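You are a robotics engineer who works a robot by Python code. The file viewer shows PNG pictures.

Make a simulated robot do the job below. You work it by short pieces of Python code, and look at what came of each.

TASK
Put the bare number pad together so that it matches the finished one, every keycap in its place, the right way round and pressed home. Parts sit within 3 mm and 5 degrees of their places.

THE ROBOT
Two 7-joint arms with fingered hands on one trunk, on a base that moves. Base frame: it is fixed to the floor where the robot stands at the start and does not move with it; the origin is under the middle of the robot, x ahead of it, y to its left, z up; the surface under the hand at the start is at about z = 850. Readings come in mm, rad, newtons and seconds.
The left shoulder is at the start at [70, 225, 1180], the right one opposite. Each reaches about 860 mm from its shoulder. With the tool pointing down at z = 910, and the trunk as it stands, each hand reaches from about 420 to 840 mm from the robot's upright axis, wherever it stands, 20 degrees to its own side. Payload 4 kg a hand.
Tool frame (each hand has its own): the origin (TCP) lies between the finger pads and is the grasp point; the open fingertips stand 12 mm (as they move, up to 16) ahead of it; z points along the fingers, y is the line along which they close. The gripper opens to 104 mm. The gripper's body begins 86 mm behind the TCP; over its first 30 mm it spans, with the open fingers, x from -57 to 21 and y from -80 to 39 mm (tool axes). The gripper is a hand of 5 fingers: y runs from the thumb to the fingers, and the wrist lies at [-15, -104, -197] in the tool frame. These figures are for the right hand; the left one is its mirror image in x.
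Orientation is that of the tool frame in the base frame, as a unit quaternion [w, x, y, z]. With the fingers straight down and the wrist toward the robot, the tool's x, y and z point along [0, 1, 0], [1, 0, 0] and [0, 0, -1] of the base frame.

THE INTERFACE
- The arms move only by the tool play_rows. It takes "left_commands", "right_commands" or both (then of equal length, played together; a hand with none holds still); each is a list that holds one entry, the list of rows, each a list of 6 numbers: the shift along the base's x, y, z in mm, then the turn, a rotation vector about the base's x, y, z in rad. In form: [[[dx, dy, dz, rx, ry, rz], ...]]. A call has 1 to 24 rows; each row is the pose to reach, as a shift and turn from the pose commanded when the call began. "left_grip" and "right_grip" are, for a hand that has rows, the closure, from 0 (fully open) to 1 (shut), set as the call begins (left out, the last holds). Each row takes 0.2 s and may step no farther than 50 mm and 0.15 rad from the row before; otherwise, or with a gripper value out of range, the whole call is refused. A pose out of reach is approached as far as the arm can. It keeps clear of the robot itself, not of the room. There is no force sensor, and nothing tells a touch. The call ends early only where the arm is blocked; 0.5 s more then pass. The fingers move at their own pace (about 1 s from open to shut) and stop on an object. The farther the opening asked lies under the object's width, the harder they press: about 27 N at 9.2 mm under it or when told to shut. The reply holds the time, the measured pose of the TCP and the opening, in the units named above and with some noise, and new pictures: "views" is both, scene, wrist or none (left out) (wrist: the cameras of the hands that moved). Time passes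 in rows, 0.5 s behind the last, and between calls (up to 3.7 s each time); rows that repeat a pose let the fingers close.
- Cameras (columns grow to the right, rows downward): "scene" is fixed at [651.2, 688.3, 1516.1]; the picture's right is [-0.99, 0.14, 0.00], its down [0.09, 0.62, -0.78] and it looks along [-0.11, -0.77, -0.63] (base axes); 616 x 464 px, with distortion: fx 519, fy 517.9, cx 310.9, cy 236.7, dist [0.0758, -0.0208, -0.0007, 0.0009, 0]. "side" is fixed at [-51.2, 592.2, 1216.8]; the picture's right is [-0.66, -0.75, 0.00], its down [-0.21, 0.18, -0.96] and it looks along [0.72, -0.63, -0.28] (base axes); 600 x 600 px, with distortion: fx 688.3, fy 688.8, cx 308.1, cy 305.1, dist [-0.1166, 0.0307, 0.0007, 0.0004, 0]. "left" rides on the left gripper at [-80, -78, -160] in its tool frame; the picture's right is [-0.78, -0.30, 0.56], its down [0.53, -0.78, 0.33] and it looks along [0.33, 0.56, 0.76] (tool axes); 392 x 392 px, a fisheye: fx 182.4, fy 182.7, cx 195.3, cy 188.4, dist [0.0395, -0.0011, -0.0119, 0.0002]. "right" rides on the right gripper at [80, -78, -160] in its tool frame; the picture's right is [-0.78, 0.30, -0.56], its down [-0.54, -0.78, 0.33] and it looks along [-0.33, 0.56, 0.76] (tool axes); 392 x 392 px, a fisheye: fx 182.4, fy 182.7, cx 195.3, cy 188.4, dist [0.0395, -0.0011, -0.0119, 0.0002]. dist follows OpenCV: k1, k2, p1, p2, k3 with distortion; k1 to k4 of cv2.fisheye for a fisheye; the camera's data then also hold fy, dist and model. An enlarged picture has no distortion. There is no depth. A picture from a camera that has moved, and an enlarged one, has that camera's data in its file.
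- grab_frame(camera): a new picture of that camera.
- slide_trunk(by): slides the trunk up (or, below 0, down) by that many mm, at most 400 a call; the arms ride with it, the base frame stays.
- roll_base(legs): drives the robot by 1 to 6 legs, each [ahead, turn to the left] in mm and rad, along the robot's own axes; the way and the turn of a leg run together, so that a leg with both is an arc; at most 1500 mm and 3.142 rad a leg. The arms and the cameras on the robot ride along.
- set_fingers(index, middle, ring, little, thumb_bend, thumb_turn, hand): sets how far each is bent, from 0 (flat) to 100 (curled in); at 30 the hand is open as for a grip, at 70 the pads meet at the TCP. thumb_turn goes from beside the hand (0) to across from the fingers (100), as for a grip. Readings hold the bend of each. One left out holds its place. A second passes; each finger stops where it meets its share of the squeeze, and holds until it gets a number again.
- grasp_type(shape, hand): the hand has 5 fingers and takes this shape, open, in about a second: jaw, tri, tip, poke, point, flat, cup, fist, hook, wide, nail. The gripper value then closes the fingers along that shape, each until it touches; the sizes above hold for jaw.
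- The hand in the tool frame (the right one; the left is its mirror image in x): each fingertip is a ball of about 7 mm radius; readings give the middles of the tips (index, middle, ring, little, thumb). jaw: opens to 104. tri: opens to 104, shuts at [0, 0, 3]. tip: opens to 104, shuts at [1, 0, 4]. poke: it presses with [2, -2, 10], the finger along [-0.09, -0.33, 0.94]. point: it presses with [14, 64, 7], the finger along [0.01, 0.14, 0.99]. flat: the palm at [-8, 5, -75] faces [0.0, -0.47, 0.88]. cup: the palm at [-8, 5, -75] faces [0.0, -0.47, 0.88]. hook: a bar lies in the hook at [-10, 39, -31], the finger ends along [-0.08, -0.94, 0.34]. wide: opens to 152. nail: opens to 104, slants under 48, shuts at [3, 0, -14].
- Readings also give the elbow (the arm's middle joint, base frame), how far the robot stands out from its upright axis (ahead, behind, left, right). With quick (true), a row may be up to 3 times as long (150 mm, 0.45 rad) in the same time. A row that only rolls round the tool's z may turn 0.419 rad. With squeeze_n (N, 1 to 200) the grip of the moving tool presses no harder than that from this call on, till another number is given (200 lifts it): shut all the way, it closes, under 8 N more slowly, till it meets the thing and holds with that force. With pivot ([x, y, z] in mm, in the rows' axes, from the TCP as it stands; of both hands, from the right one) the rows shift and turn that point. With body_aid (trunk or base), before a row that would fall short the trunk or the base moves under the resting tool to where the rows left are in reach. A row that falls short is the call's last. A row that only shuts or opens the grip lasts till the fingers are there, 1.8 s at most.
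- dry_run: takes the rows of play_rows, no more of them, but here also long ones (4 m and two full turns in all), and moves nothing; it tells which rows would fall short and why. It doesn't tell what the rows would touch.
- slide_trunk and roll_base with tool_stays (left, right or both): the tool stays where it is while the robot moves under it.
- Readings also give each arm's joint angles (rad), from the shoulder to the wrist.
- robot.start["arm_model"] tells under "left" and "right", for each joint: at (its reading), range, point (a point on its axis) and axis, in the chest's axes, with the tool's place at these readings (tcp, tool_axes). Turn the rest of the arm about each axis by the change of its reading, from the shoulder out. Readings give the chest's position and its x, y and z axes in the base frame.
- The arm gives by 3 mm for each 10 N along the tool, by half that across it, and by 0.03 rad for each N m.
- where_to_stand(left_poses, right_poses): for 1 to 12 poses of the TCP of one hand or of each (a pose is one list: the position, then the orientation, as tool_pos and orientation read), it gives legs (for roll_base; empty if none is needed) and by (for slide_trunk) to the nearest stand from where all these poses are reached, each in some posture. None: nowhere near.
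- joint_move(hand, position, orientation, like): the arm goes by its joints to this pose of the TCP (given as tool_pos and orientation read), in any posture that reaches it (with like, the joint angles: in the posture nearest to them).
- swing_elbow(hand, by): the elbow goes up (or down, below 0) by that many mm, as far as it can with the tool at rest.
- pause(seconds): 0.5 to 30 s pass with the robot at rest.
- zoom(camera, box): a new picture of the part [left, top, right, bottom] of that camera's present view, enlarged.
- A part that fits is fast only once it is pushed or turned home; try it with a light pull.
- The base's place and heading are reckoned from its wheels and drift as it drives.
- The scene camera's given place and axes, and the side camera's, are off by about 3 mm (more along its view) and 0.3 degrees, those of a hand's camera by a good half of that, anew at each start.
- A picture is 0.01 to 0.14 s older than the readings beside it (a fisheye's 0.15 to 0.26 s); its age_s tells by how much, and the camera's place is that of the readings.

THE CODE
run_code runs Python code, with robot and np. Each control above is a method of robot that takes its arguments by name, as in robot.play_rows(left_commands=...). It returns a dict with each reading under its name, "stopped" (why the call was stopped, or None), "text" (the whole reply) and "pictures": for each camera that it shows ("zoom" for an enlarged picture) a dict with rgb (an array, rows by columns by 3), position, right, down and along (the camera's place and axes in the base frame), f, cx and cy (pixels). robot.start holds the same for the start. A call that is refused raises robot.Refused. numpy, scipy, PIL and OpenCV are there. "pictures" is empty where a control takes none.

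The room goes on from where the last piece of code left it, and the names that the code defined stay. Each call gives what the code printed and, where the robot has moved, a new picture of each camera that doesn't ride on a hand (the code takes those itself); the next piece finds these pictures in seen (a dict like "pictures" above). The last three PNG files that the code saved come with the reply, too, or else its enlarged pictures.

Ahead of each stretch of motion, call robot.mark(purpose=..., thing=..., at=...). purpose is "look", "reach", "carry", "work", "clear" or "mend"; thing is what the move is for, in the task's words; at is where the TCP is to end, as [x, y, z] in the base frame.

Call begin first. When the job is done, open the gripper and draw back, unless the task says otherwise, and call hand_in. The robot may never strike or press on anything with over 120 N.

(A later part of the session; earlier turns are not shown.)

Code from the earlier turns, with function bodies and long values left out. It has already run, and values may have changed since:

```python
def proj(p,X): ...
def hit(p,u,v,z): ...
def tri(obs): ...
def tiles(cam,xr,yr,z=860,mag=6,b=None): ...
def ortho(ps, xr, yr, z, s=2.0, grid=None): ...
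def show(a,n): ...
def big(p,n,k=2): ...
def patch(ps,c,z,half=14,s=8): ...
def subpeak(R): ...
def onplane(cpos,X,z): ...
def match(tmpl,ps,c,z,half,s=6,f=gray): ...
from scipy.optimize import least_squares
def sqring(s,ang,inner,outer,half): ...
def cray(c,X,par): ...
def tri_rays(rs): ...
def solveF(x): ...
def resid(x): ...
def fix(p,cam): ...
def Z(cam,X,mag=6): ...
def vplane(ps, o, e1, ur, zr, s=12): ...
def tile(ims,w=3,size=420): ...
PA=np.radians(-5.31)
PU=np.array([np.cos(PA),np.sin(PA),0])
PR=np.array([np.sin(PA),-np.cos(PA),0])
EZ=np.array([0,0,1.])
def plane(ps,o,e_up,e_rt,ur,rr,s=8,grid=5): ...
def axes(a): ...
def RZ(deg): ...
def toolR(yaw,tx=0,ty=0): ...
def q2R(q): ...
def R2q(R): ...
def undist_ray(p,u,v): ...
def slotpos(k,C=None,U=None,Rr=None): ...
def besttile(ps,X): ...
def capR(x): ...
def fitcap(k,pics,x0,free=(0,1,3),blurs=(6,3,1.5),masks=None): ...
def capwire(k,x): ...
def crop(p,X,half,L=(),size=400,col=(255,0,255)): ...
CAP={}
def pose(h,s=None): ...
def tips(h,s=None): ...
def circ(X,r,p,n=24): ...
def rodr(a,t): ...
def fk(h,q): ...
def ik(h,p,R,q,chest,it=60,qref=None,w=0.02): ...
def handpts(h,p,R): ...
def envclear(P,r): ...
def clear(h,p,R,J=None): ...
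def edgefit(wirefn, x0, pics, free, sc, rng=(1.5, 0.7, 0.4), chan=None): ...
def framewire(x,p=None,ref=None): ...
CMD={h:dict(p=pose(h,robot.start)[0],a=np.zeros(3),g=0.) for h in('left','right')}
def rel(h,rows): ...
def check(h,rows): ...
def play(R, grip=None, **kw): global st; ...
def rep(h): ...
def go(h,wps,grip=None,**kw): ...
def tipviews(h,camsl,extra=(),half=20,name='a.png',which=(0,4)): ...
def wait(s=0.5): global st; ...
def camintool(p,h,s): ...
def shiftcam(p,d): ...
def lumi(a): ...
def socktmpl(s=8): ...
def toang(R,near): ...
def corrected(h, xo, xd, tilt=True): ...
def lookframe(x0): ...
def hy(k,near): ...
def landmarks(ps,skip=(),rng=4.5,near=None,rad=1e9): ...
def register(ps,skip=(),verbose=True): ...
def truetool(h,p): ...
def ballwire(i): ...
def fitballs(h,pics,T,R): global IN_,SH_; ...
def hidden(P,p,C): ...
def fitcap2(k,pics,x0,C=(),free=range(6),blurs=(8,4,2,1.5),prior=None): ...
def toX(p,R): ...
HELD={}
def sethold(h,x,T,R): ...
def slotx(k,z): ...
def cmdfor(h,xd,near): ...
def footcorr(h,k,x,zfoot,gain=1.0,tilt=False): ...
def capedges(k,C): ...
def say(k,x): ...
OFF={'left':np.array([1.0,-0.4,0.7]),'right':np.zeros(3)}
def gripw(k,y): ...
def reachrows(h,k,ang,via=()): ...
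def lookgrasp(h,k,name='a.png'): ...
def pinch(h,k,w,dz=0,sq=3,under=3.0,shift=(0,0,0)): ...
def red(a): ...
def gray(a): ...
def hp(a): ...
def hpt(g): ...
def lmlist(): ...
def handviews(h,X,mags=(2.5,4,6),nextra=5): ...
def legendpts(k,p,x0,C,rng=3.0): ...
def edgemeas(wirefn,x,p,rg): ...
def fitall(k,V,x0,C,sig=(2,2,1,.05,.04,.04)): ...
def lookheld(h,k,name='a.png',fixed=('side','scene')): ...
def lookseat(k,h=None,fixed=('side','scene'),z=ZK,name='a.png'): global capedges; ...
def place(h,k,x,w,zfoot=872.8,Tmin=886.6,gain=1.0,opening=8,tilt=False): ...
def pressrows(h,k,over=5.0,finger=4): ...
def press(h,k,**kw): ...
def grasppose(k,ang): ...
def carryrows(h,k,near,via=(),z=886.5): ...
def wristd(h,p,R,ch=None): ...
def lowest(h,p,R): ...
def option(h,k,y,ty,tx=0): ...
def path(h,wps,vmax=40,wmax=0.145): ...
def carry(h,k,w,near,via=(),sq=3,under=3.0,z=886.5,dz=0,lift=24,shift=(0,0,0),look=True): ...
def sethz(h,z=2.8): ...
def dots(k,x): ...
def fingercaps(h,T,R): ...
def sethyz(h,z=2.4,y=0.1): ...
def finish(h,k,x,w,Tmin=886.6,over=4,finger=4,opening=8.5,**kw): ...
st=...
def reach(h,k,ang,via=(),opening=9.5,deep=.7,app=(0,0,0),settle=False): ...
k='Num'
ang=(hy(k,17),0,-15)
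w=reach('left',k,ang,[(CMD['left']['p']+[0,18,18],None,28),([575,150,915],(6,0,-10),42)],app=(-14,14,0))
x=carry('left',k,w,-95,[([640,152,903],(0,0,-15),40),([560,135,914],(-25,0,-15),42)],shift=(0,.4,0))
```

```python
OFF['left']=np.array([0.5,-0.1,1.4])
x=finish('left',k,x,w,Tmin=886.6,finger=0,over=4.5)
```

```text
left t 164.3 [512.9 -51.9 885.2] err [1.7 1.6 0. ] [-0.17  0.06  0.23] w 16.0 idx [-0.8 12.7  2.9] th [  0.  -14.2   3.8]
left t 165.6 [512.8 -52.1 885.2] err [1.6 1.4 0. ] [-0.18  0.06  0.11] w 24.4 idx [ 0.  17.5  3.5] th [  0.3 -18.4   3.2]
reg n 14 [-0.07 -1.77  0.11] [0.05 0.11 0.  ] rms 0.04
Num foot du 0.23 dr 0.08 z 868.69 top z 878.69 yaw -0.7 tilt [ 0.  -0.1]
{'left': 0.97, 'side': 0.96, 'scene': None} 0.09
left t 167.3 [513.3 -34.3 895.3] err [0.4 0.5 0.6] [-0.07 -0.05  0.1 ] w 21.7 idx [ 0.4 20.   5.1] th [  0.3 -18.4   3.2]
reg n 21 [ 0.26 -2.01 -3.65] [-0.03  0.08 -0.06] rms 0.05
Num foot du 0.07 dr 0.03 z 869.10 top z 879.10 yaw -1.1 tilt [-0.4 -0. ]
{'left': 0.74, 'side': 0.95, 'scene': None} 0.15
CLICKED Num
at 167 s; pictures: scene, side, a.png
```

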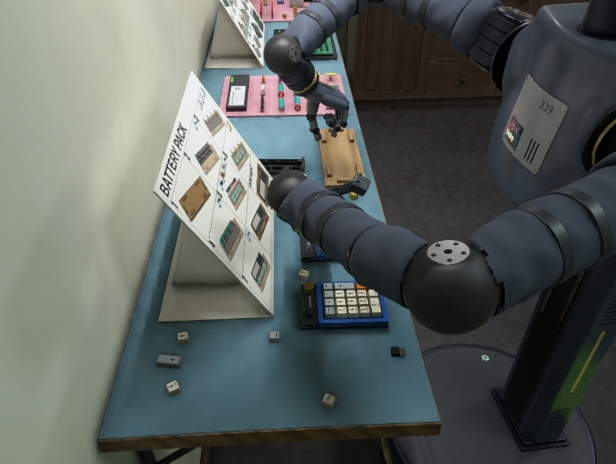

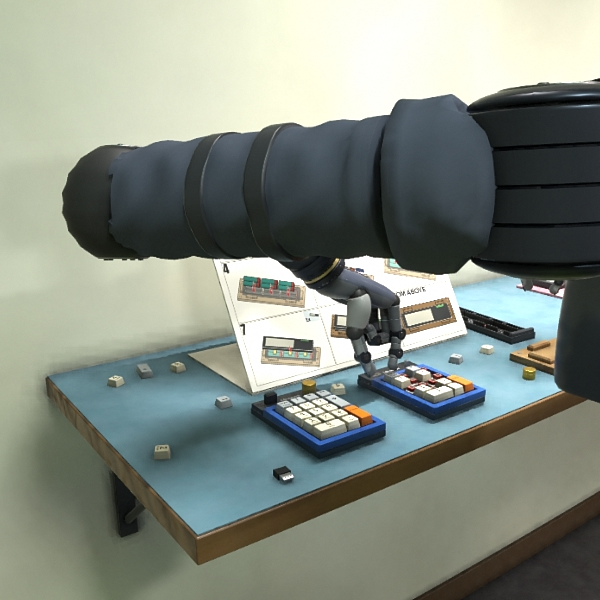

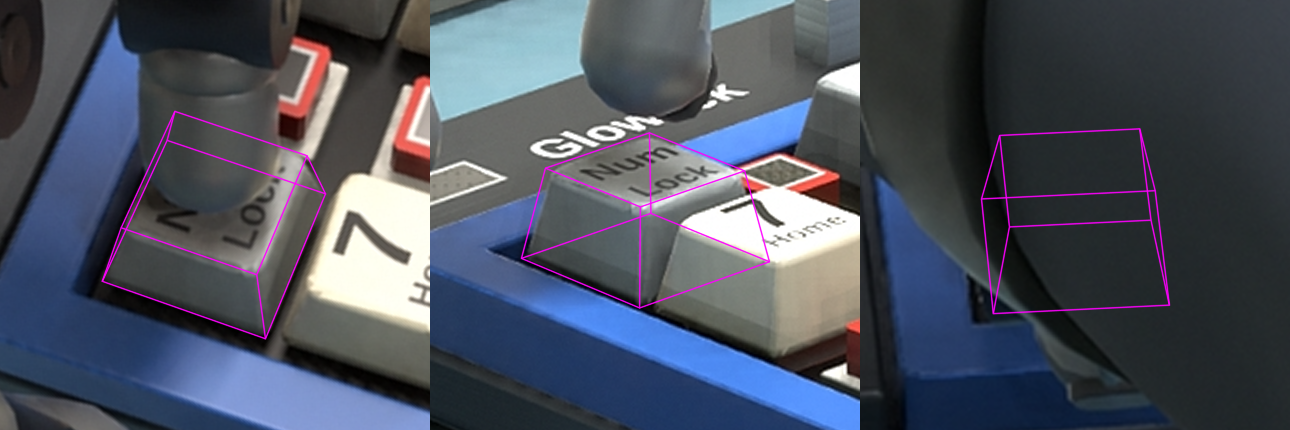

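```python
k='4'; ang=(hy(k,-68),0,12); print(option('left',k,ang[0],12))
w=reach('left',k,ang,[(CMD['left']['p']+[0,18,18],None,28),([570,160,915],(-85,0,0),44)],app=(-25,0,0))
```

```text
4 y-68 ty12: sign 101 wall 37 d 589 low 18 -> y-95 sign 117 d 365
rows 16 sign 50 wall 38 every row is in reach
left t 170.8 [785.3 209.6 862.6] err [1.7 0.1 0.8] [-0.21 -0.09  0.11] w 25.6 idx [-0.6 19.3  3.3] th [  0.3 -20.6   2.9]
reg n 3 [-0.77 -1.66  2.  ] [-0.03  0.01 -0.08] rms 0.02
4 T-cmd [-0.57 -0.39  3.38] Tz 865.18 cap in tool [ 0.58 -0.24  4.2 ] moved [0.09 0.01 0.  ] [0.89] [1.0]
cap rel TCP [ 1.17  0.76 -3.98] wanted [ 0.1   0.47 -2.7 ]
at 171 s; pictures: scene, side, a.png
```

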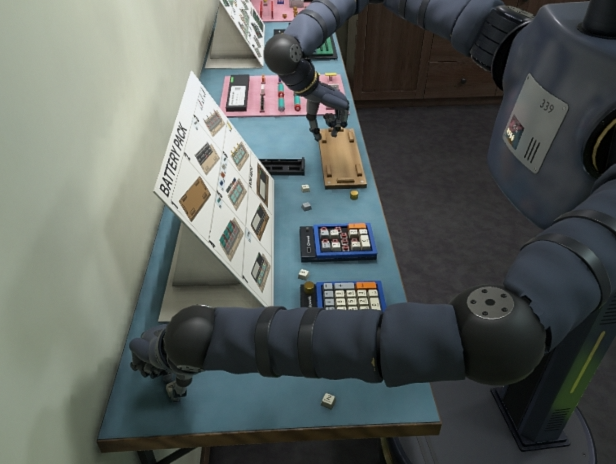

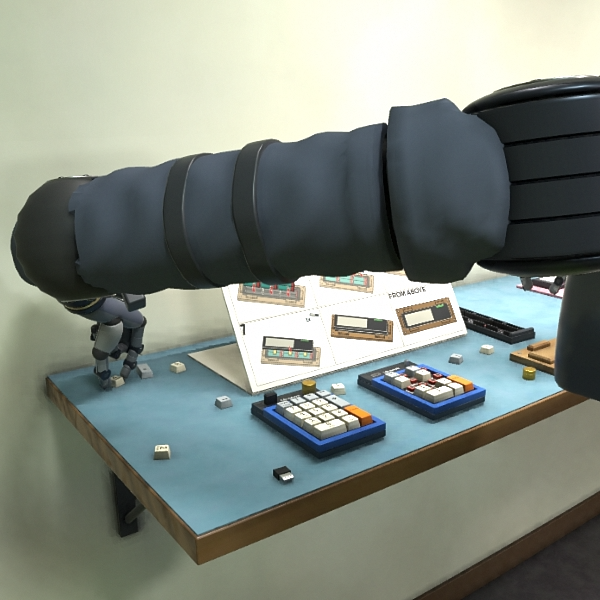

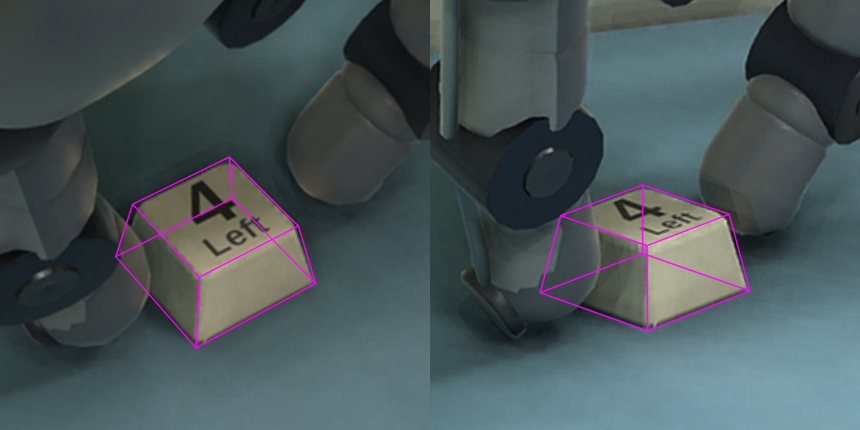

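```python
sethyz('left',2.4,-.2); x=carry('left',k,w,-95,[([740,205,900],(-70,0,12),42),([570,150,914],(-80,0,12),44)],dz=-.2)
```

```text
rows 18 sign 45 wall 38 every row is in reach
left t 172.1 [784.9 209.6 862.5] err [1.3 0.1 0.9] [-0.1  -0.07  0.12] w 16.1 idx [-0.4 13.8  2.5] th [ -0.2 -12.3   2.5]
left t 176.1 [471.1 -49.1 889.1] err [-0.5  0.4  1.4] [-0.37 -0.23  0.27] w 15.9 idx [-0.4 13.8  2.5] th [ -0.2 -12.3   2.5]
reg n 9 [ 0.57 -1.91  1.38] [ 0.08 -0.01 -0.  ] rms 0.06
4 foot du -0.57 dr 1.49 z 877.38 top z 887.38 yaw 0.1 tilt [-0.1  0. ]
{'left': (0.93, 12), 'side': (0.92, 11), 'scene': (None, 0)} 0.51 | T [471.66 -49.64 890.49] T-cmd [ 0.09 -0.1   2.79] in tool [0.5  1.22 3.3 ]
at 177 s; pictures: scene, side, a.png
```

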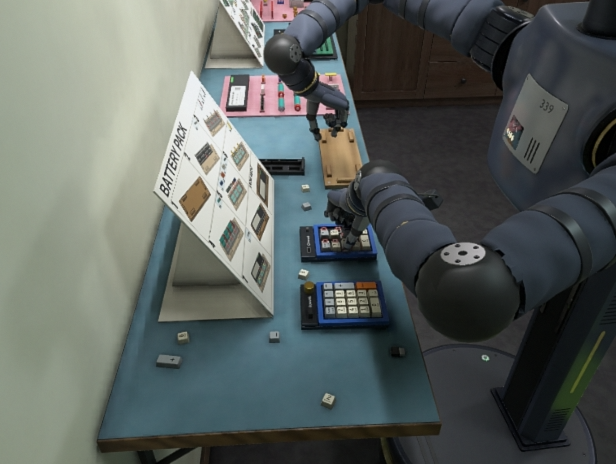

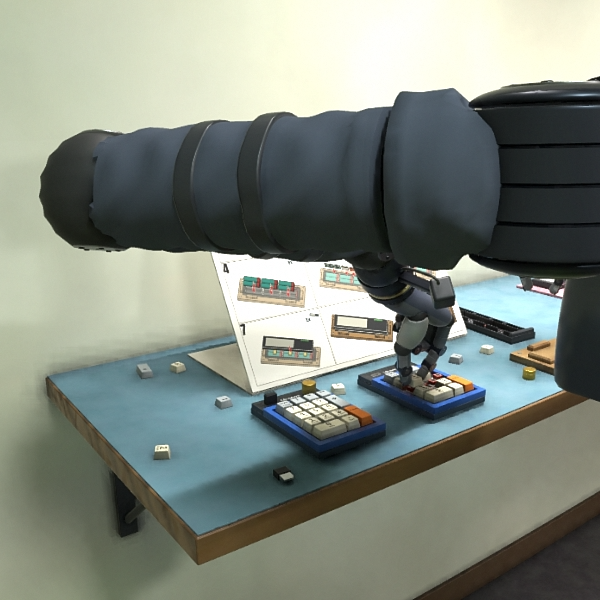

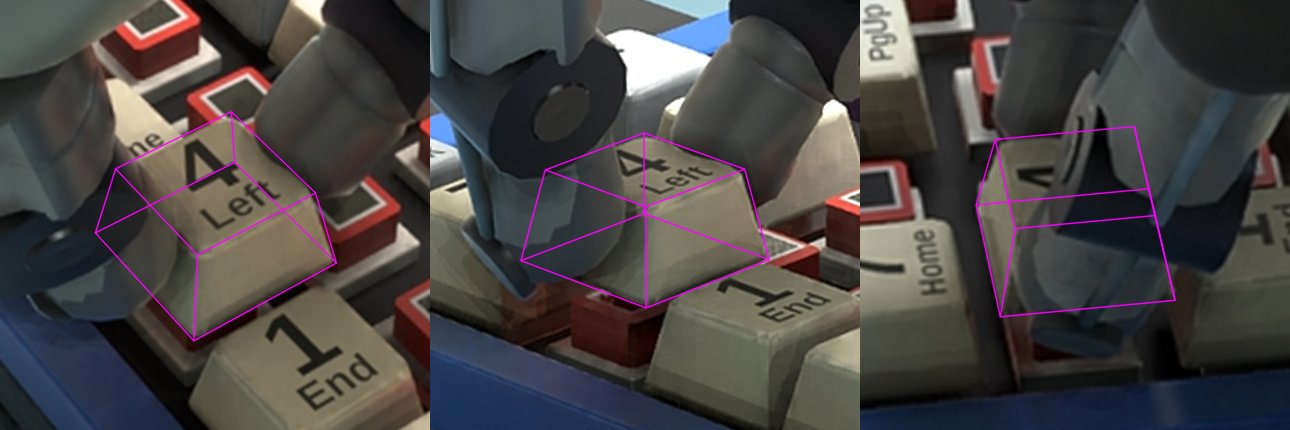

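```python
def place(h,k,x,w,zfoot=872.8,Tmin=886.6,gain=1.0,opening=8,tilt=False):
    p,a=footcorr(h,k,x,zfoot,gain,tilt); T=x[:3]-CMD[h]['R'].apply(HELD[h][0]); Tz=p[2]+T[2]-CMD[h]['p'][2]
    if Tz<Tmin: p[2]+=Tmin-Tz
    dz=CMD[h]['p'][2]-p[2]
    go(h,[(p+EZ*dz*.9,a),(p+EZ*dz*.5,a),(p,a)] if dz>1.5 else [(p,a)])
    go(h,[(p,a)],grip=w+opening)
    return lookseat(k,h)
x=finish('left',k,x,w,Tmin=886.8)
```

```text
left t 177.5 [472.2 -46.6 884.7] err [-0.1  1.5  0.7] [-0.49 -0.22  0.34] w 15.9 idx [-0.4 13.8  2.5] th [ -0.2 -12.3   2.5]
left t 178.8 [472.2 -46.5 884.8] err [-0.1  1.6  0.8] [-0.48 -0.11  0.34] w 24.3 idx [-0.9 18.1  3.4] th [ -0.1 -18.6   3.6]
reg n 8 [-0.06 -1.88  2.35] [0.07 0.01 0.01] rms 0.06
4 foot du 0.37 dr -0.09 z 868.68 top z 878.68 yaw 0.5 tilt [-0.3 -0.9]
{'left': 0.92, 'side': 0.92, 'scene': 0.88} 0.41
left t 180.5 [472.  -69.8 894.8] err [0.8 0.3 0.4] [-0.37 -0.11  0.35] w 25.6 idx [-0.8 19.6  4.3] th [ -0.7 -19.2   2.8]
reg n 9 [ 1.06 -1.48 -2.83] [ 0.23 -0.05  0.09] rms 0.04
4 foot du 0.21 dr 0.06 z 869.12 top z 879.11 yaw 0.5 tilt [-0.8 -1. ]
{'left': 0.81, 'side': 0.9, 'scene': 0.83} 0.35
CLICKED 4
at 181 s; pictures: scene, side, a.png
```

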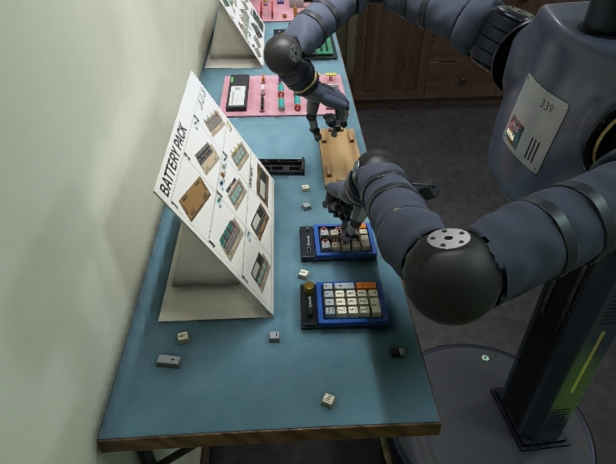

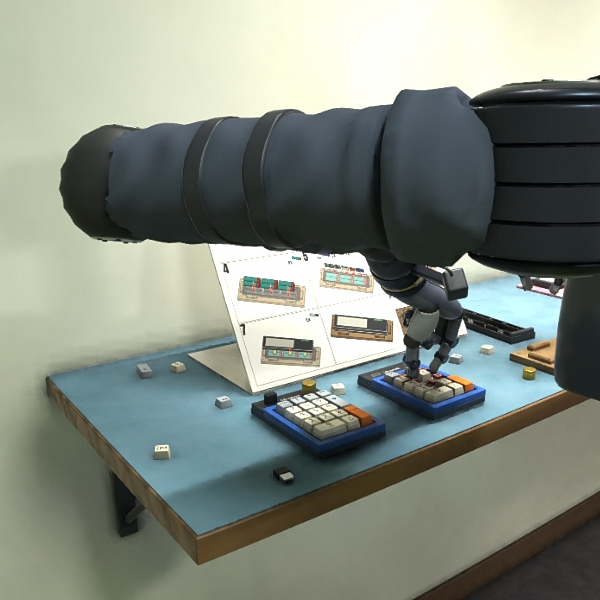

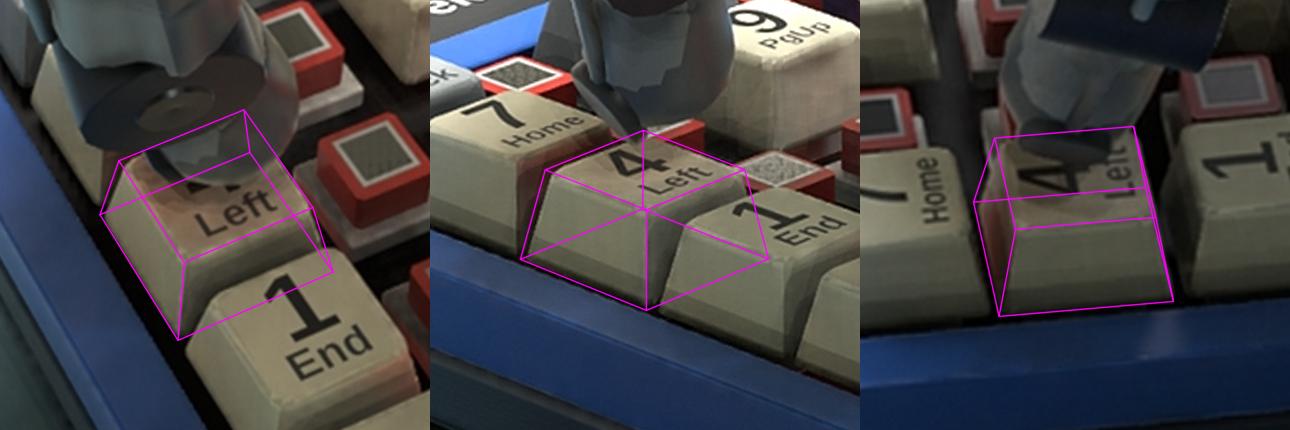

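```python
k='6'; ang=(hy(k,-82),0,12); print(option('left',k,ang[0],12)); OFF['left']=np.array([0.2,-0.2,1.7])
w=reach('left',k,ang,[(CMD['left']['p']+[0,18,18],None,28),([565,150,915],(-90,0,12),44),([690,165,905],ang,44)],app=(-16,20,0))
```

```text
6 y-83 ty12: sign 38 wall 41 d 598 low 18 -> y-95 sign 117 d 381
rows 17 sign 18 wall 42 every row is in reach
left t 184.1 [773.6 116.9 863.5] err [-0.2  0.9  2. ] [-0.34 -0.11  0.23] w 25.0 idx [ 0.1 19.5  4.1] th [ -0.1 -20.6   2.9]
reg n 2 [-0.87 -1.31  3.31] [-0.15  0.01  0.08] rms 0.02
6 T-cmd [-0.96  0.19  4.56] Tz 866.07 cap in tool [0.32 0.05 5.05] moved [0.01 0.04 0.  ] [0.99] [1.0]
cap rel TCP [ 1.38  0.04 -4.87] wanted [ 0.21  0.43 -2.7 ]
at 184 s; pictures: scene, side, a.png
```

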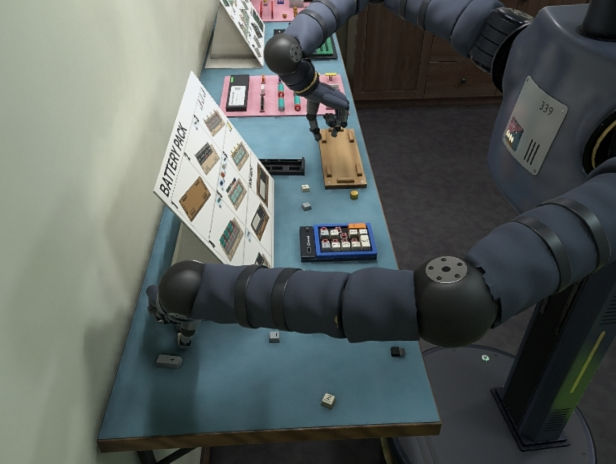

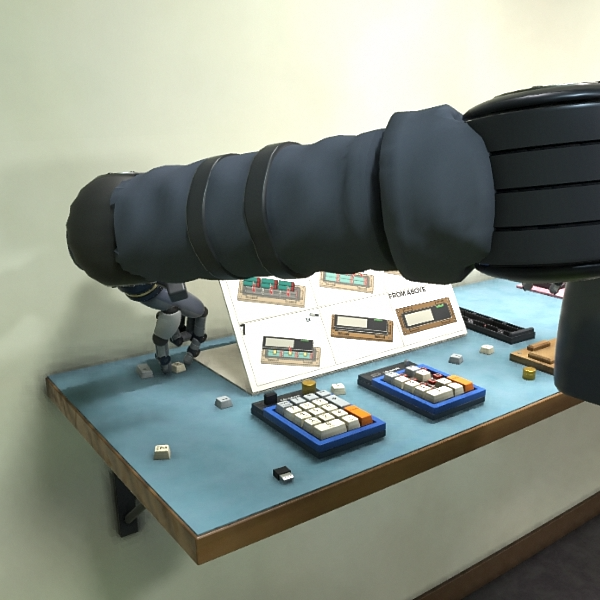

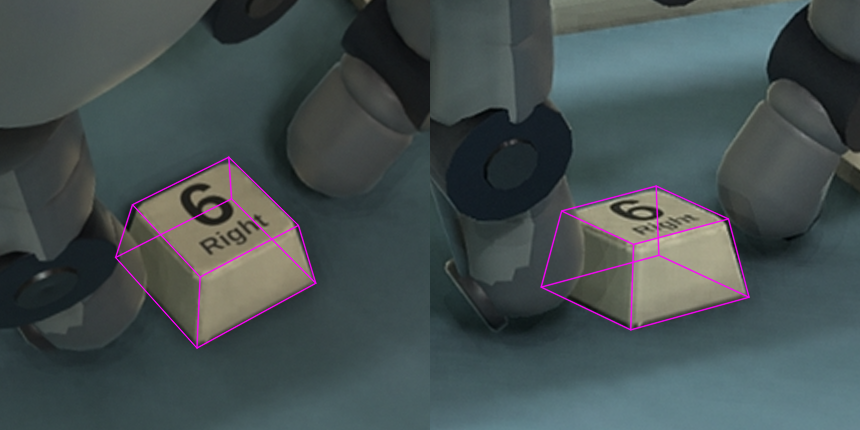

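```python
wait(); rep('left'); print(st['chest position']); T,R=lookgrasp('left',k); print((CAP[k][:3]-T).round(2))
```

```text
left t 184.6 [773.6 116.7 863.4] err [-0.2  0.7  1.9] [-0.33 -0.33  0.23] w 25.6 idx [ 0.1 19.5  4.1] th [ -0.1 -20.6   2.9]
[80.4, -0.1, 1175.9]
reg n 2 [-0.96 -1.41  2.02] [-0.13  0.01  0.06] rms 0.02
6 T-cmd [-1.01 -0.05  3.09] Tz 864.60 cap in tool [ 0.7  -0.15  3.63] moved [-0.    0.03  0.  ] [0.99] [1.0]
[ 1.43  0.28 -3.4 ]
at 185 s; pictures: scene, side, a.png
```

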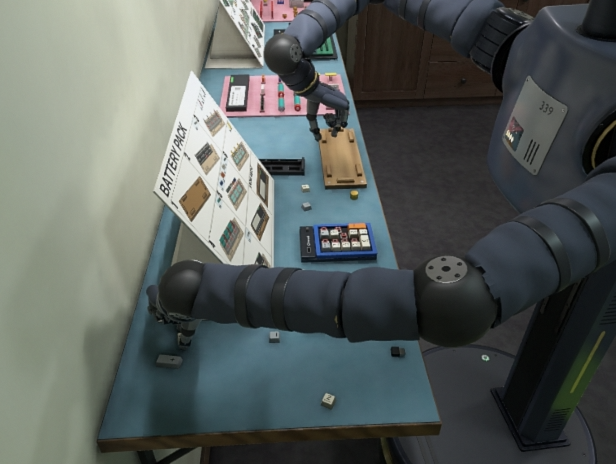

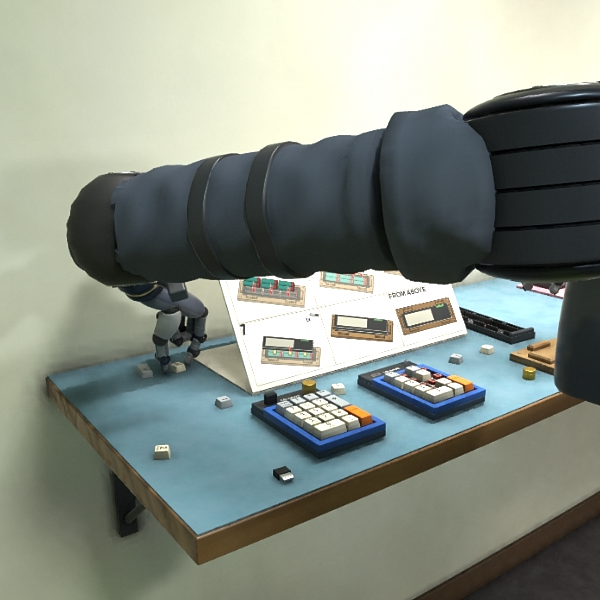

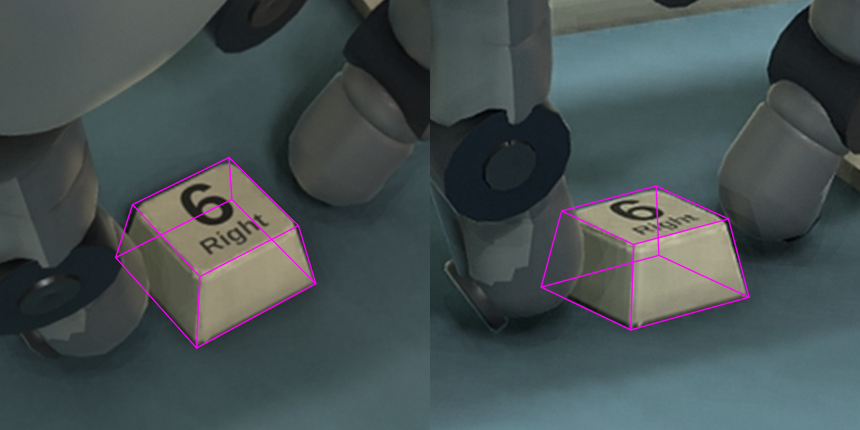

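```python
HELD['left']=(np.array([0,0.3,3.0]),HELD['left'][1]); OFF['left']=np.array([0.1,-0.1,2.3])
x=carry('left',k,w,-95,[([735,150,900],(-83,0,12),42),([580,150,914],(-88,0,12),44)],dz=-.7,shift=(.8,0,0))
```

```text
rows 18 sign 17 wall 41 every row is in reach
left t 185.3 [774.3 118.3 862.3] err [-0.3  2.3  1.5] [-0.33 -0.33  0.23] w 15.3 idx [ 0.5 14.6  4. ] th [  0.1 -15.7   3.7]
left t 189.4 [470.3 -87.8 886.6] err [ 1.1 -0.9 -0.7] [-0.38  0.07  0.31] w 13.8 idx [-1.6 12.1  3. ] th [  0.3 -14.    2.8]
reg n 10 [ 0.48 -2.42  0.77] [ 0.04 -0.07 -0.09] rms 0.04
6 foot du -0.01 dr -0.47 z 874.75 top z 884.75 yaw -2.7 tilt [-1.   0.7]
{'left': (0.91, 12), 'side': (0.91, 9), 'scene': (None, 0)} 0.79 | T [469.68 -87.12 888.27] T-cmd [ 0.45 -0.2   0.95] in tool [-0.37 -0.45  3.52]
at 190 s; pictures: scene, side, a.png
```

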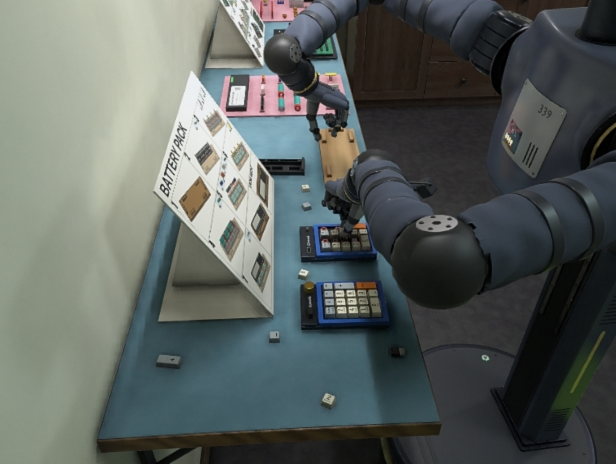

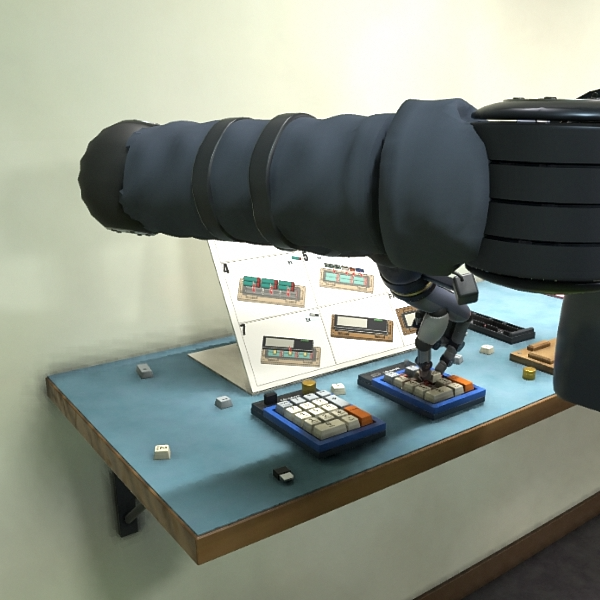

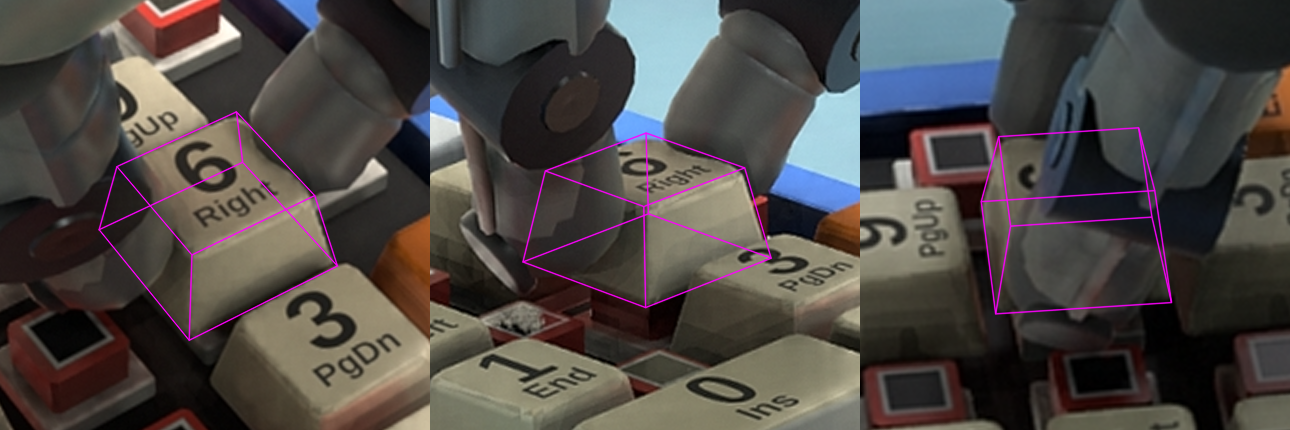

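```python
OFF['left']=np.array([0.3,-0.1,1.5])
x=finish('left',k,x,w,Tmin=887.0,opening=8); print(st['chest position'])
```

```text
left t 190.5 [469.5 -87.3 884.7] err [ 0.3  0.1 -1.4] [-0.43  0.09  0.24] w 13.3 idx [-1.6 12.1  3. ] th [  0.1 -13.8   2.8]
left t 191.8 [469.4 -87.4 884.9] err [ 0.2  0.  -1.2] [-0.43  0.09  0.24] w 21.7 idx [ 0.1 18.3  4.1] th [  0.5 -18.9   2.8]
reg n 10 [ 1.6  -1.27  1.25] [-0.04 -0.01 -0.02] rms 0.04
6 foot du -0.10 dr -0.31 z 868.87 top z 878.87 yaw 1.5 tilt [-0.2  0.2]
{'left': 0.91, 'side': 0.91, 'scene': None} 0.19
left t 193.5 [ 467.1 -106.7  896.7] err [-0.6  0.8  0.4] [-0.43  0.09  0.24] w 23.7 idx [ 0.1 18.3  4.1] th [  0.2 -19.9   3.2]
reg n 12 [ 0.17 -3.13  0.04] [ 0.05  0.01 -0.02] rms 0.02
6 foot du 0.12 dr -0.09 z 869.18 top z 879.18 yaw 2.5 tilt [ 0.  -0.3]
{'left': 0.89, 'side': 0.9, 'scene': 0.89} 0.24
CLICKED 6
[79.2, -1.0, 1170.4]
at 194 s; pictures: scene, side, a.png
```

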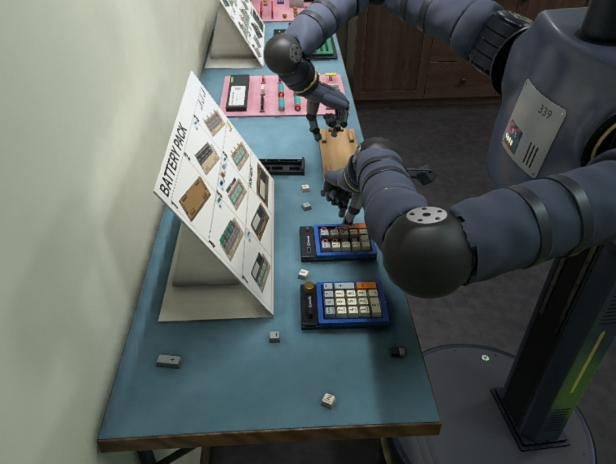

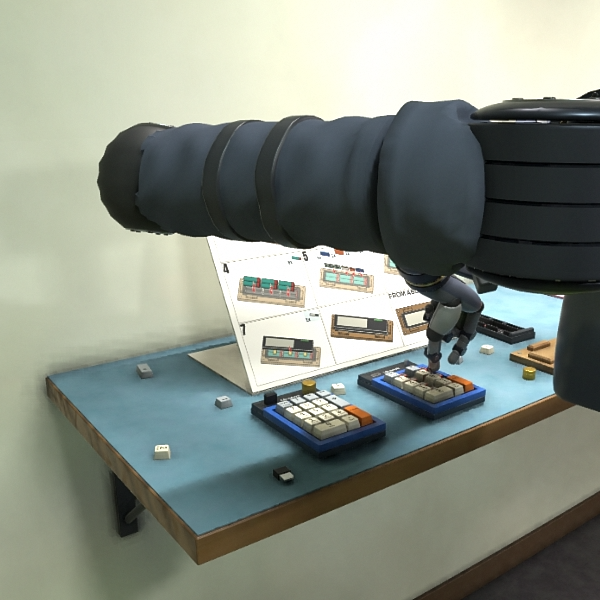

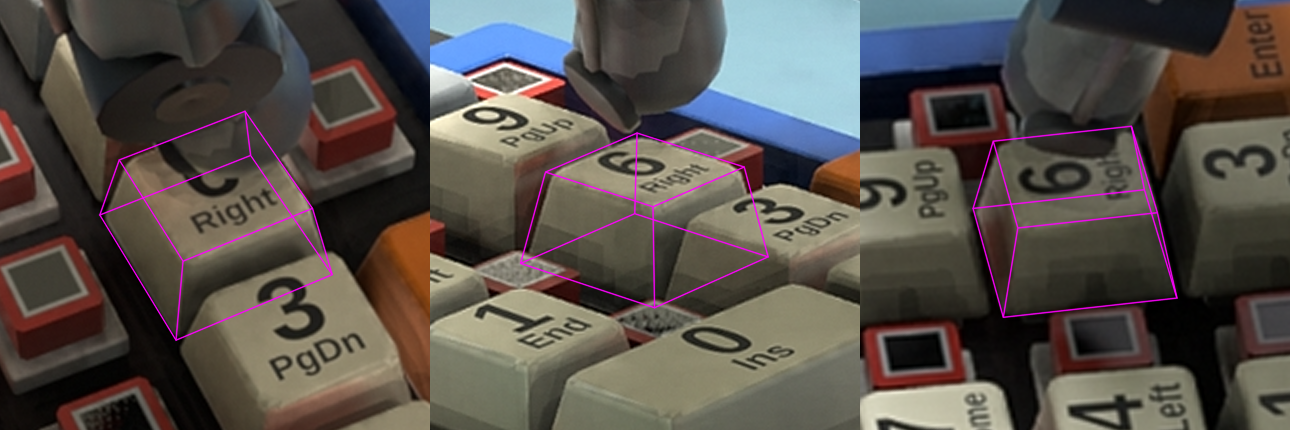

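```python
k='5'; ang=(hy(k,-30),0,0)
w=reach('left',k,ang,[(CMD['left']['p']+[6,10,16],(-90,0,11),28)],app=(-8,0,0))
e=HELD['left'][0]
if abs(e[0])<1.3 and abs(e[1])<2 and e[2]<5.2:
    sethyz('left',2.6,0); x=carry('left',k,w,-5,z=887.2,lift=34,dz=-.2)
```

```text
rows 13 sign 21 wall 237 every row is in reach
left t 196.4 [562.7  -2.5 861.6] err [ 0.9 -0.1 -0.1] [ 0.27 -0.24  0.08] w 24.6 idx [-0.3 18.8  4.1] th [  0.2 -19.9   3.2]
reg n 20 [ 1.1  -1.27  2.06] [ 0.19 -0.11  0.01] rms 0.04
5 T-cmd [ 0.62 -0.6   2.87] Tz 864.57 cap in tool [ 0.06 -0.85  3.37] moved [0.13 0.05 0.  ] [0.94] [1.0]
cap rel TCP [-0.82  0.44 -3.37] wanted [-0.5  -0.06 -2.7 ]
rows 9 sign 24 wall 237 every row is in reach
left t 197.3 [562.5  -2.2 861.5] err [0.7 0.2 0. ] [ 0.27 -0.24  0.08] w 15.9 idx [-1.3 12.8  2.7] th [ -0.3 -13.9   3.8]
left t 199.6 [472.1 -69.1 889.7] err [ 0.7 -0.7  1.2] [ 0.28 -0.49  0.38] w 14.0 idx [-1.4 13.3  4.6] th [ -0.3 -13.9   3.8]
reg n 13 [0.41 0.67 0.5 ] [ 0.08 -0.17 -0.07] rms 0.05
5 foot du 0.03 dr 0.72 z 876.87 top z 886.85 yaw -0.4 tilt [-1.   4.2]
{'left': (0.85, 12), 'side': (0.85, 12), 'scene': (0.71, 0)} 1.24 | T [471.81 -69.08 890.19] T-cmd [ 0.42 -0.73  1.69] in tool [0.05 0.54 3.35]
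at 200 s; pictures: scene, side, a.png
```

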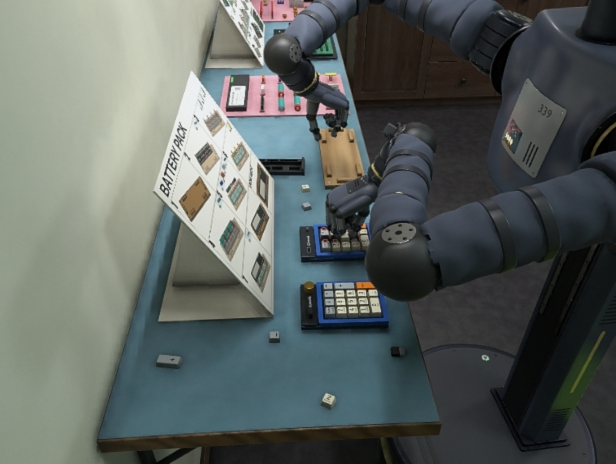

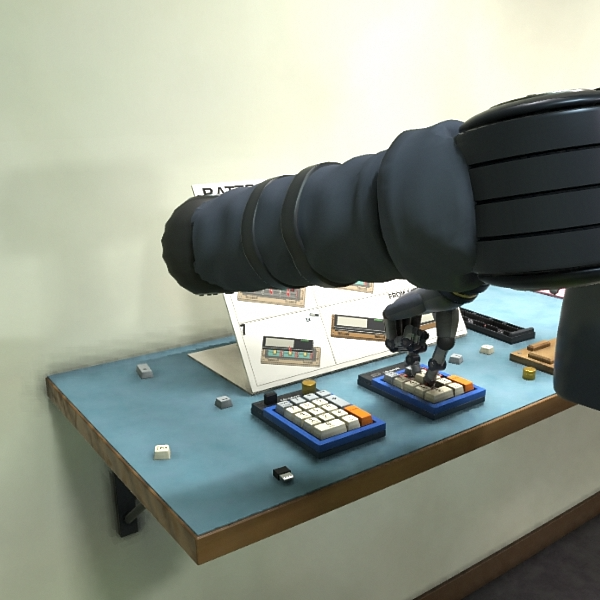

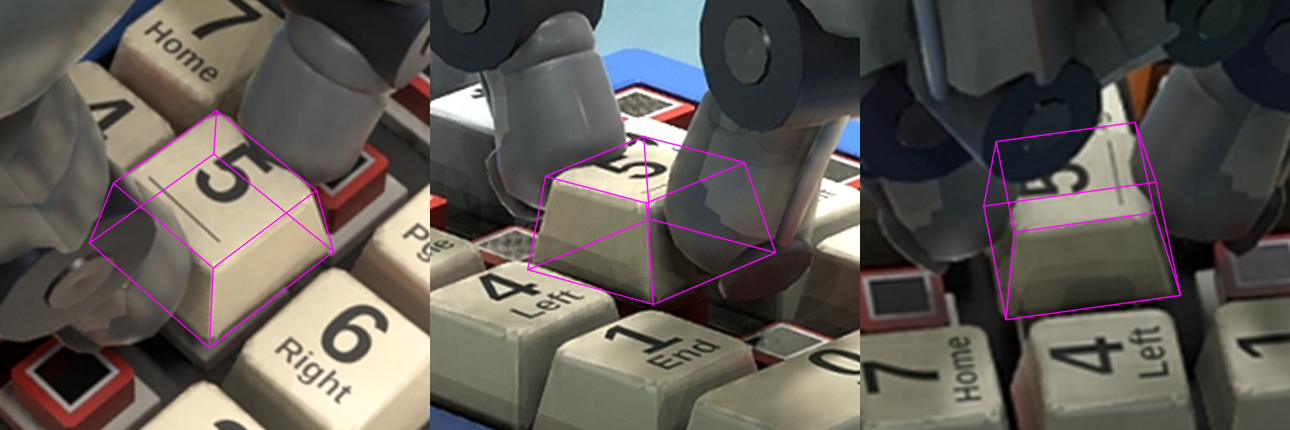

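```python
def fitall(k,V,x0,C,sig=(2,2,1,.05,.04,.04),thr=.72,force=('side',)):
    x=np.array(x0,float); x00=x.copy(); sig=np.array(sig); wf=capedges(k,C); info={}
    for it,rg in enumerate((None,.9,.5)):
        LP={}; EM={}
        for c,p in V.items():
            l=legendpts(k,p,x,C,3.0 if it==0 else 1.5)
            if l and l[0]>thr: LP[c]=l[1]
            if rg and (c in LP or c in force): EM[c]=edgemeas(wf,x,p,rg)
            info[c]=(round(float(l[0]),2) if l else None,len(EM.get(c,[])))
        x1=x.copy()
        def res(d):
            xx=x1+d*sig; R=capR(xx); out=[]
            for c,l in LP.items():
                p=V[c]; ppm=p['f']/((xx[:3]-p['position'])@p['along'])
                out+=list(((proj(p,R.apply(np.array([q[0] for q in l]))+xx[:3])-np.array([q[1] for q in l]))/ppm/.12).ravel())
            for c,ms in EM.items():
                L=wf(xx,V[c],x1)
                out+=[(proj(V[c],L[si][0]+(L[si][1]-L[si][0])*t)-m)@nn/ppm/.2 for si,t,m,nn,ppm in ms]
            return np.r_[out,(xx-x00)/sig]
        s=least_squares(res,np.zeros(6),loss='soft_l1',diff_step=1e-3,max_nfev=20); x=x1+s.x*sig
    return x,info,round(float(np.sqrt(np.mean(s.fun**2))),2)
HV=handviews('left',x[:3]); T,R=truetool('left',HV[0]); C=fingercaps('left',T,R); V={'left':HV[-1]}; V.update({c:Z(c,x[:3],8) for c in('side','scene')})
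x0=x.copy(); x0[4:]=0
for cs in(('left','side','scene'),('left','scene'),('side','scene')):
    xx,info,rms=fitall(k,{c:V[c] for c in cs},x0,C,thr=.62); print(cs,info,rms); say(k,xx)
show(tile([crop(V[c],x[:3]-[0,0,5],16,capwire(k,xx),430) for c in V],3,430),'a.png')
```

```text
reg n 13 [0.79 0.7  0.73] [ 0.07 -0.06 -0.06] rms 0.05
('left', 'side', 'scene') {'left': (0.86, 10), 'side': (0.84, 8), 'scene': (0.71, 5)} 1.17
5 foot du 0.36 dr 0.55 z 876.78 top z 886.76 yaw -0.6 tilt [-0.6  3.2]
('left', 'scene') {'left': (0.86, 13), 'scene': (0.71, 5)} 0.74
5 foot du 0.41 dr 0.38 z 876.91 top z 886.89 yaw -0.8 tilt [-0.2  3.6]
('side', 'scene') {'side': (0.83, 10), 'scene': (0.71, 6)} 0.7
5 foot du 0.24 dr 1.00 z 876.53 top z 886.51 yaw -1.3 tilt [-1.1  3.7]
at 200 s; pictures: a.png
```

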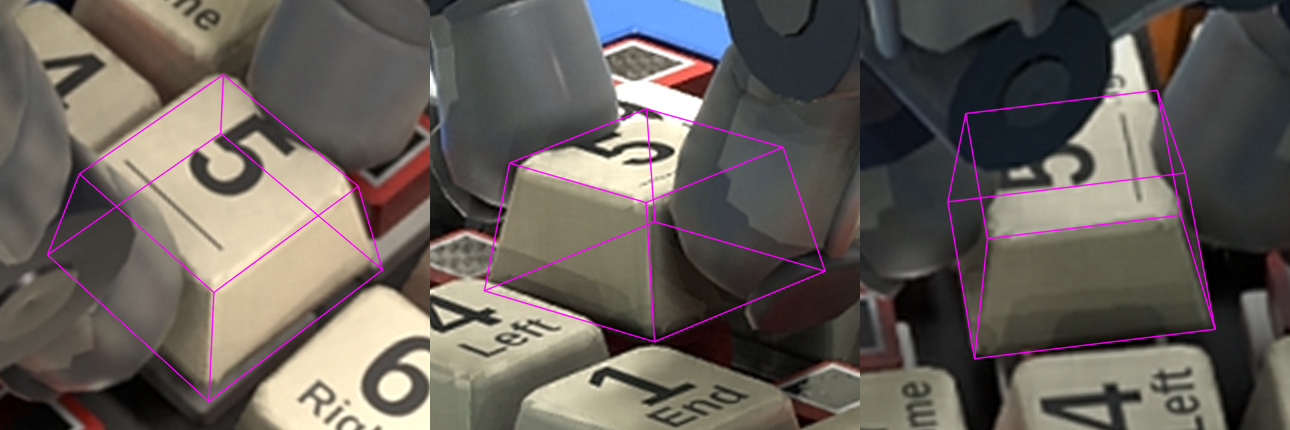

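```python
x=np.r_[0,0,0,0,0,0.]; x[3:]=[PA-np.radians(.8),np.radians(-.6),np.radians(3.3)]
x[:3]=slotpos(k)+0.3*PU+0.62*PR+EZ*876.75+capR(x).apply([0,0,10]); say(k,x); sethold('left',x,T,R)
x=finish('left',k,x,w,Tmin=887.6,opening=7.5,tilt=True,over=5)
```

```text
5 foot du 0.30 dr 0.62 z 876.75 top z 886.73 yaw -0.8 tilt [-0.6  3.3]
left t 201.2 [470.  -66.5 884.6] err [-0.5  1.3 -1.3] [-0.17 -0.29  0.29] w 13.5 idx [-1.4 13.3  4.6] th [ -0.3 -13.9   3.8]
left t 202.5 [470.1 -66.3 884.7] err [-0.4  1.5 -1.2] [-0.17 -0.29  0.29] w 22.8 idx [-0.2 19.1  4. ] th [ -0.1 -18.9   3.5]
reg n 11 [-0.21  1.61  0.98] [-0.01 -0.01 -0.01] rms 0.03
5 foot du -0.15 dr 0.05 z 868.69 top z 878.69 yaw -0.0 tilt [-0.  -0.1]
{'left': 0.9, 'side': 0.91, 'scene': 0.91} 0.26
left t 204.2 [490.3 -69.9 897.8] err [-0.2 -0.1  1.1] [-0.08 -0.21  0.21] w 22.9 idx [-0.2 19.1  4. ] th [ -0.1 -20.5   2.3]
reg n 20 [ 0.94 -0.26 -1.44] [ 0.05  0.23 -0.02] rms 0.04
5 foot du 0.03 dr -0.08 z 869.13 top z 879.13 yaw -0.3 tilt [-0.  -0.1]
{'left': None, 'side': 0.91, 'scene': 0.88} 0.03
CLICKED 5
at 204 s; pictures: scene, side, a.png
```

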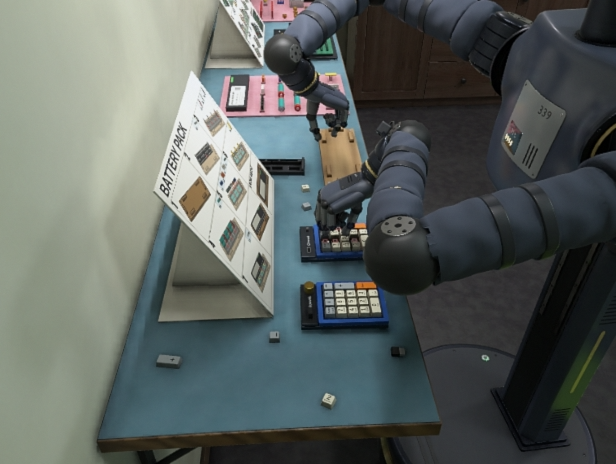

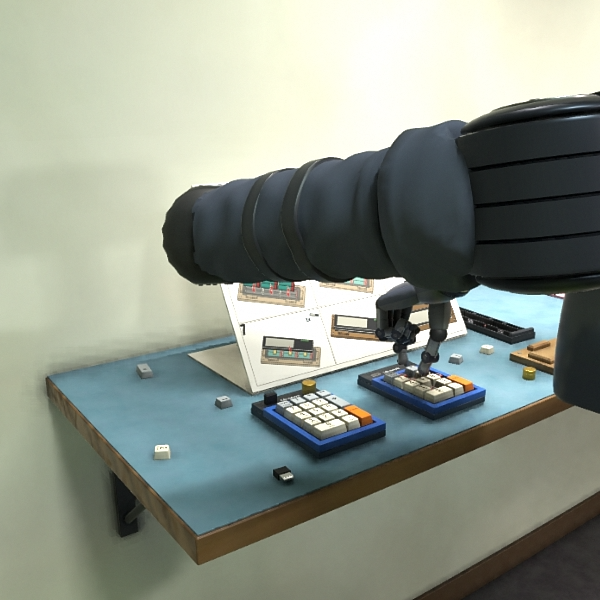

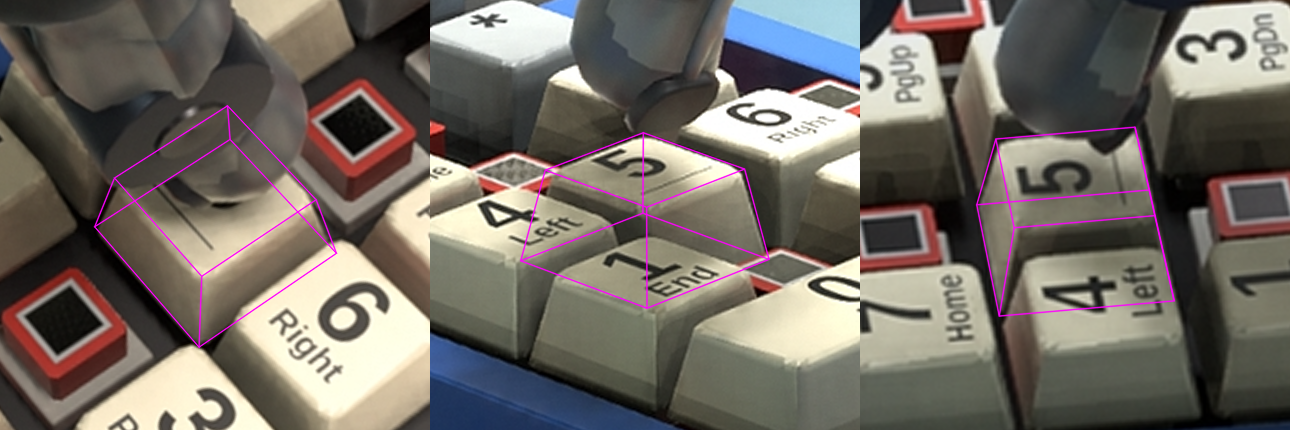

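```python
k='-'; ang=(hy(k,-6),0,-3); print(option('left',k,ang[0],-3))
w=reach('left',k,ang,[(CMD['left']['p']+[4,16,16],(-5,0,0),28),([570,110,915],ang,44)],app=(-10,4,0))
e=HELD['left'][0]
if abs(e[0])<1.3 and abs(e[1])<2 and e[2]<5.2:
    sethyz('left',2.6,0); x=carry('left',k,w,-185,[([570,125,915],(-45,0,-3),42)],z=887.2,dz=-.3)
```

```text
- y-6 ty-3: sign 26 wall 193 d 401 low 16 -> y-185 sign 59 d 597
rows 12 sign 26 wall 193 every row is in reach
left t 206.8 [628.3 136.5 862.1] err [-0.  -0.   0.4] [ 0.07 -0.15  0.21] w 26.2 idx [ 0.2 18.9  4.9] th [  0.1 -19.9   2.3]
reg n 7 [0.38 0.3  2.39] [ 0.01  0.08 -0.16] rms 0.01
- T-cmd [ 0.   -0.69  4.18] Tz 865.87 cap in tool [ 0.5  -0.2   4.65] moved [-0.03  0.09  0.  ] [0.99] [1.0]
cap rel TCP [-0.15  0.19 -4.67] wanted [-0.44 -0.4  -2.68]
rows 26 sign 25 wall 179 every row is in reach
left t 208.1 [628.5 136.  862.1] err [ 0.2 -0.5  0.7] [ 0.07 -0.15  0.21] w 15.6 idx [-1.1 11.9  3.8] th [ -0.1 -15.1   2. ]
left t 214.2 [ 504.4 -109.9  887.4] err [-1.3 -0.3 -1.1] [-0.13  0.5   0.22] w 13.8 idx [-1.1 11.9  3.8] th [ -0.9 -13.7   2.9]
reg n 27 [-1.47 -1.74  1.35] [-0.07 -0.07 -0.03] rms 0.04
- foot du 0.59 dr -1.02 z 876.92 top z 886.91 yaw -0.5 tilt [0.5 1.9]
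{'left': (0.95, 11), 'side': (0.9, 7), 'scene': (0.91, 12)} 0.69 | T [ 506.44 -108.84  890.09] T-cmd [0.71 0.72 1.59] in tool [ 0.22 -0.6   3.17]
at 215 s; pictures: scene, side, a.png
```

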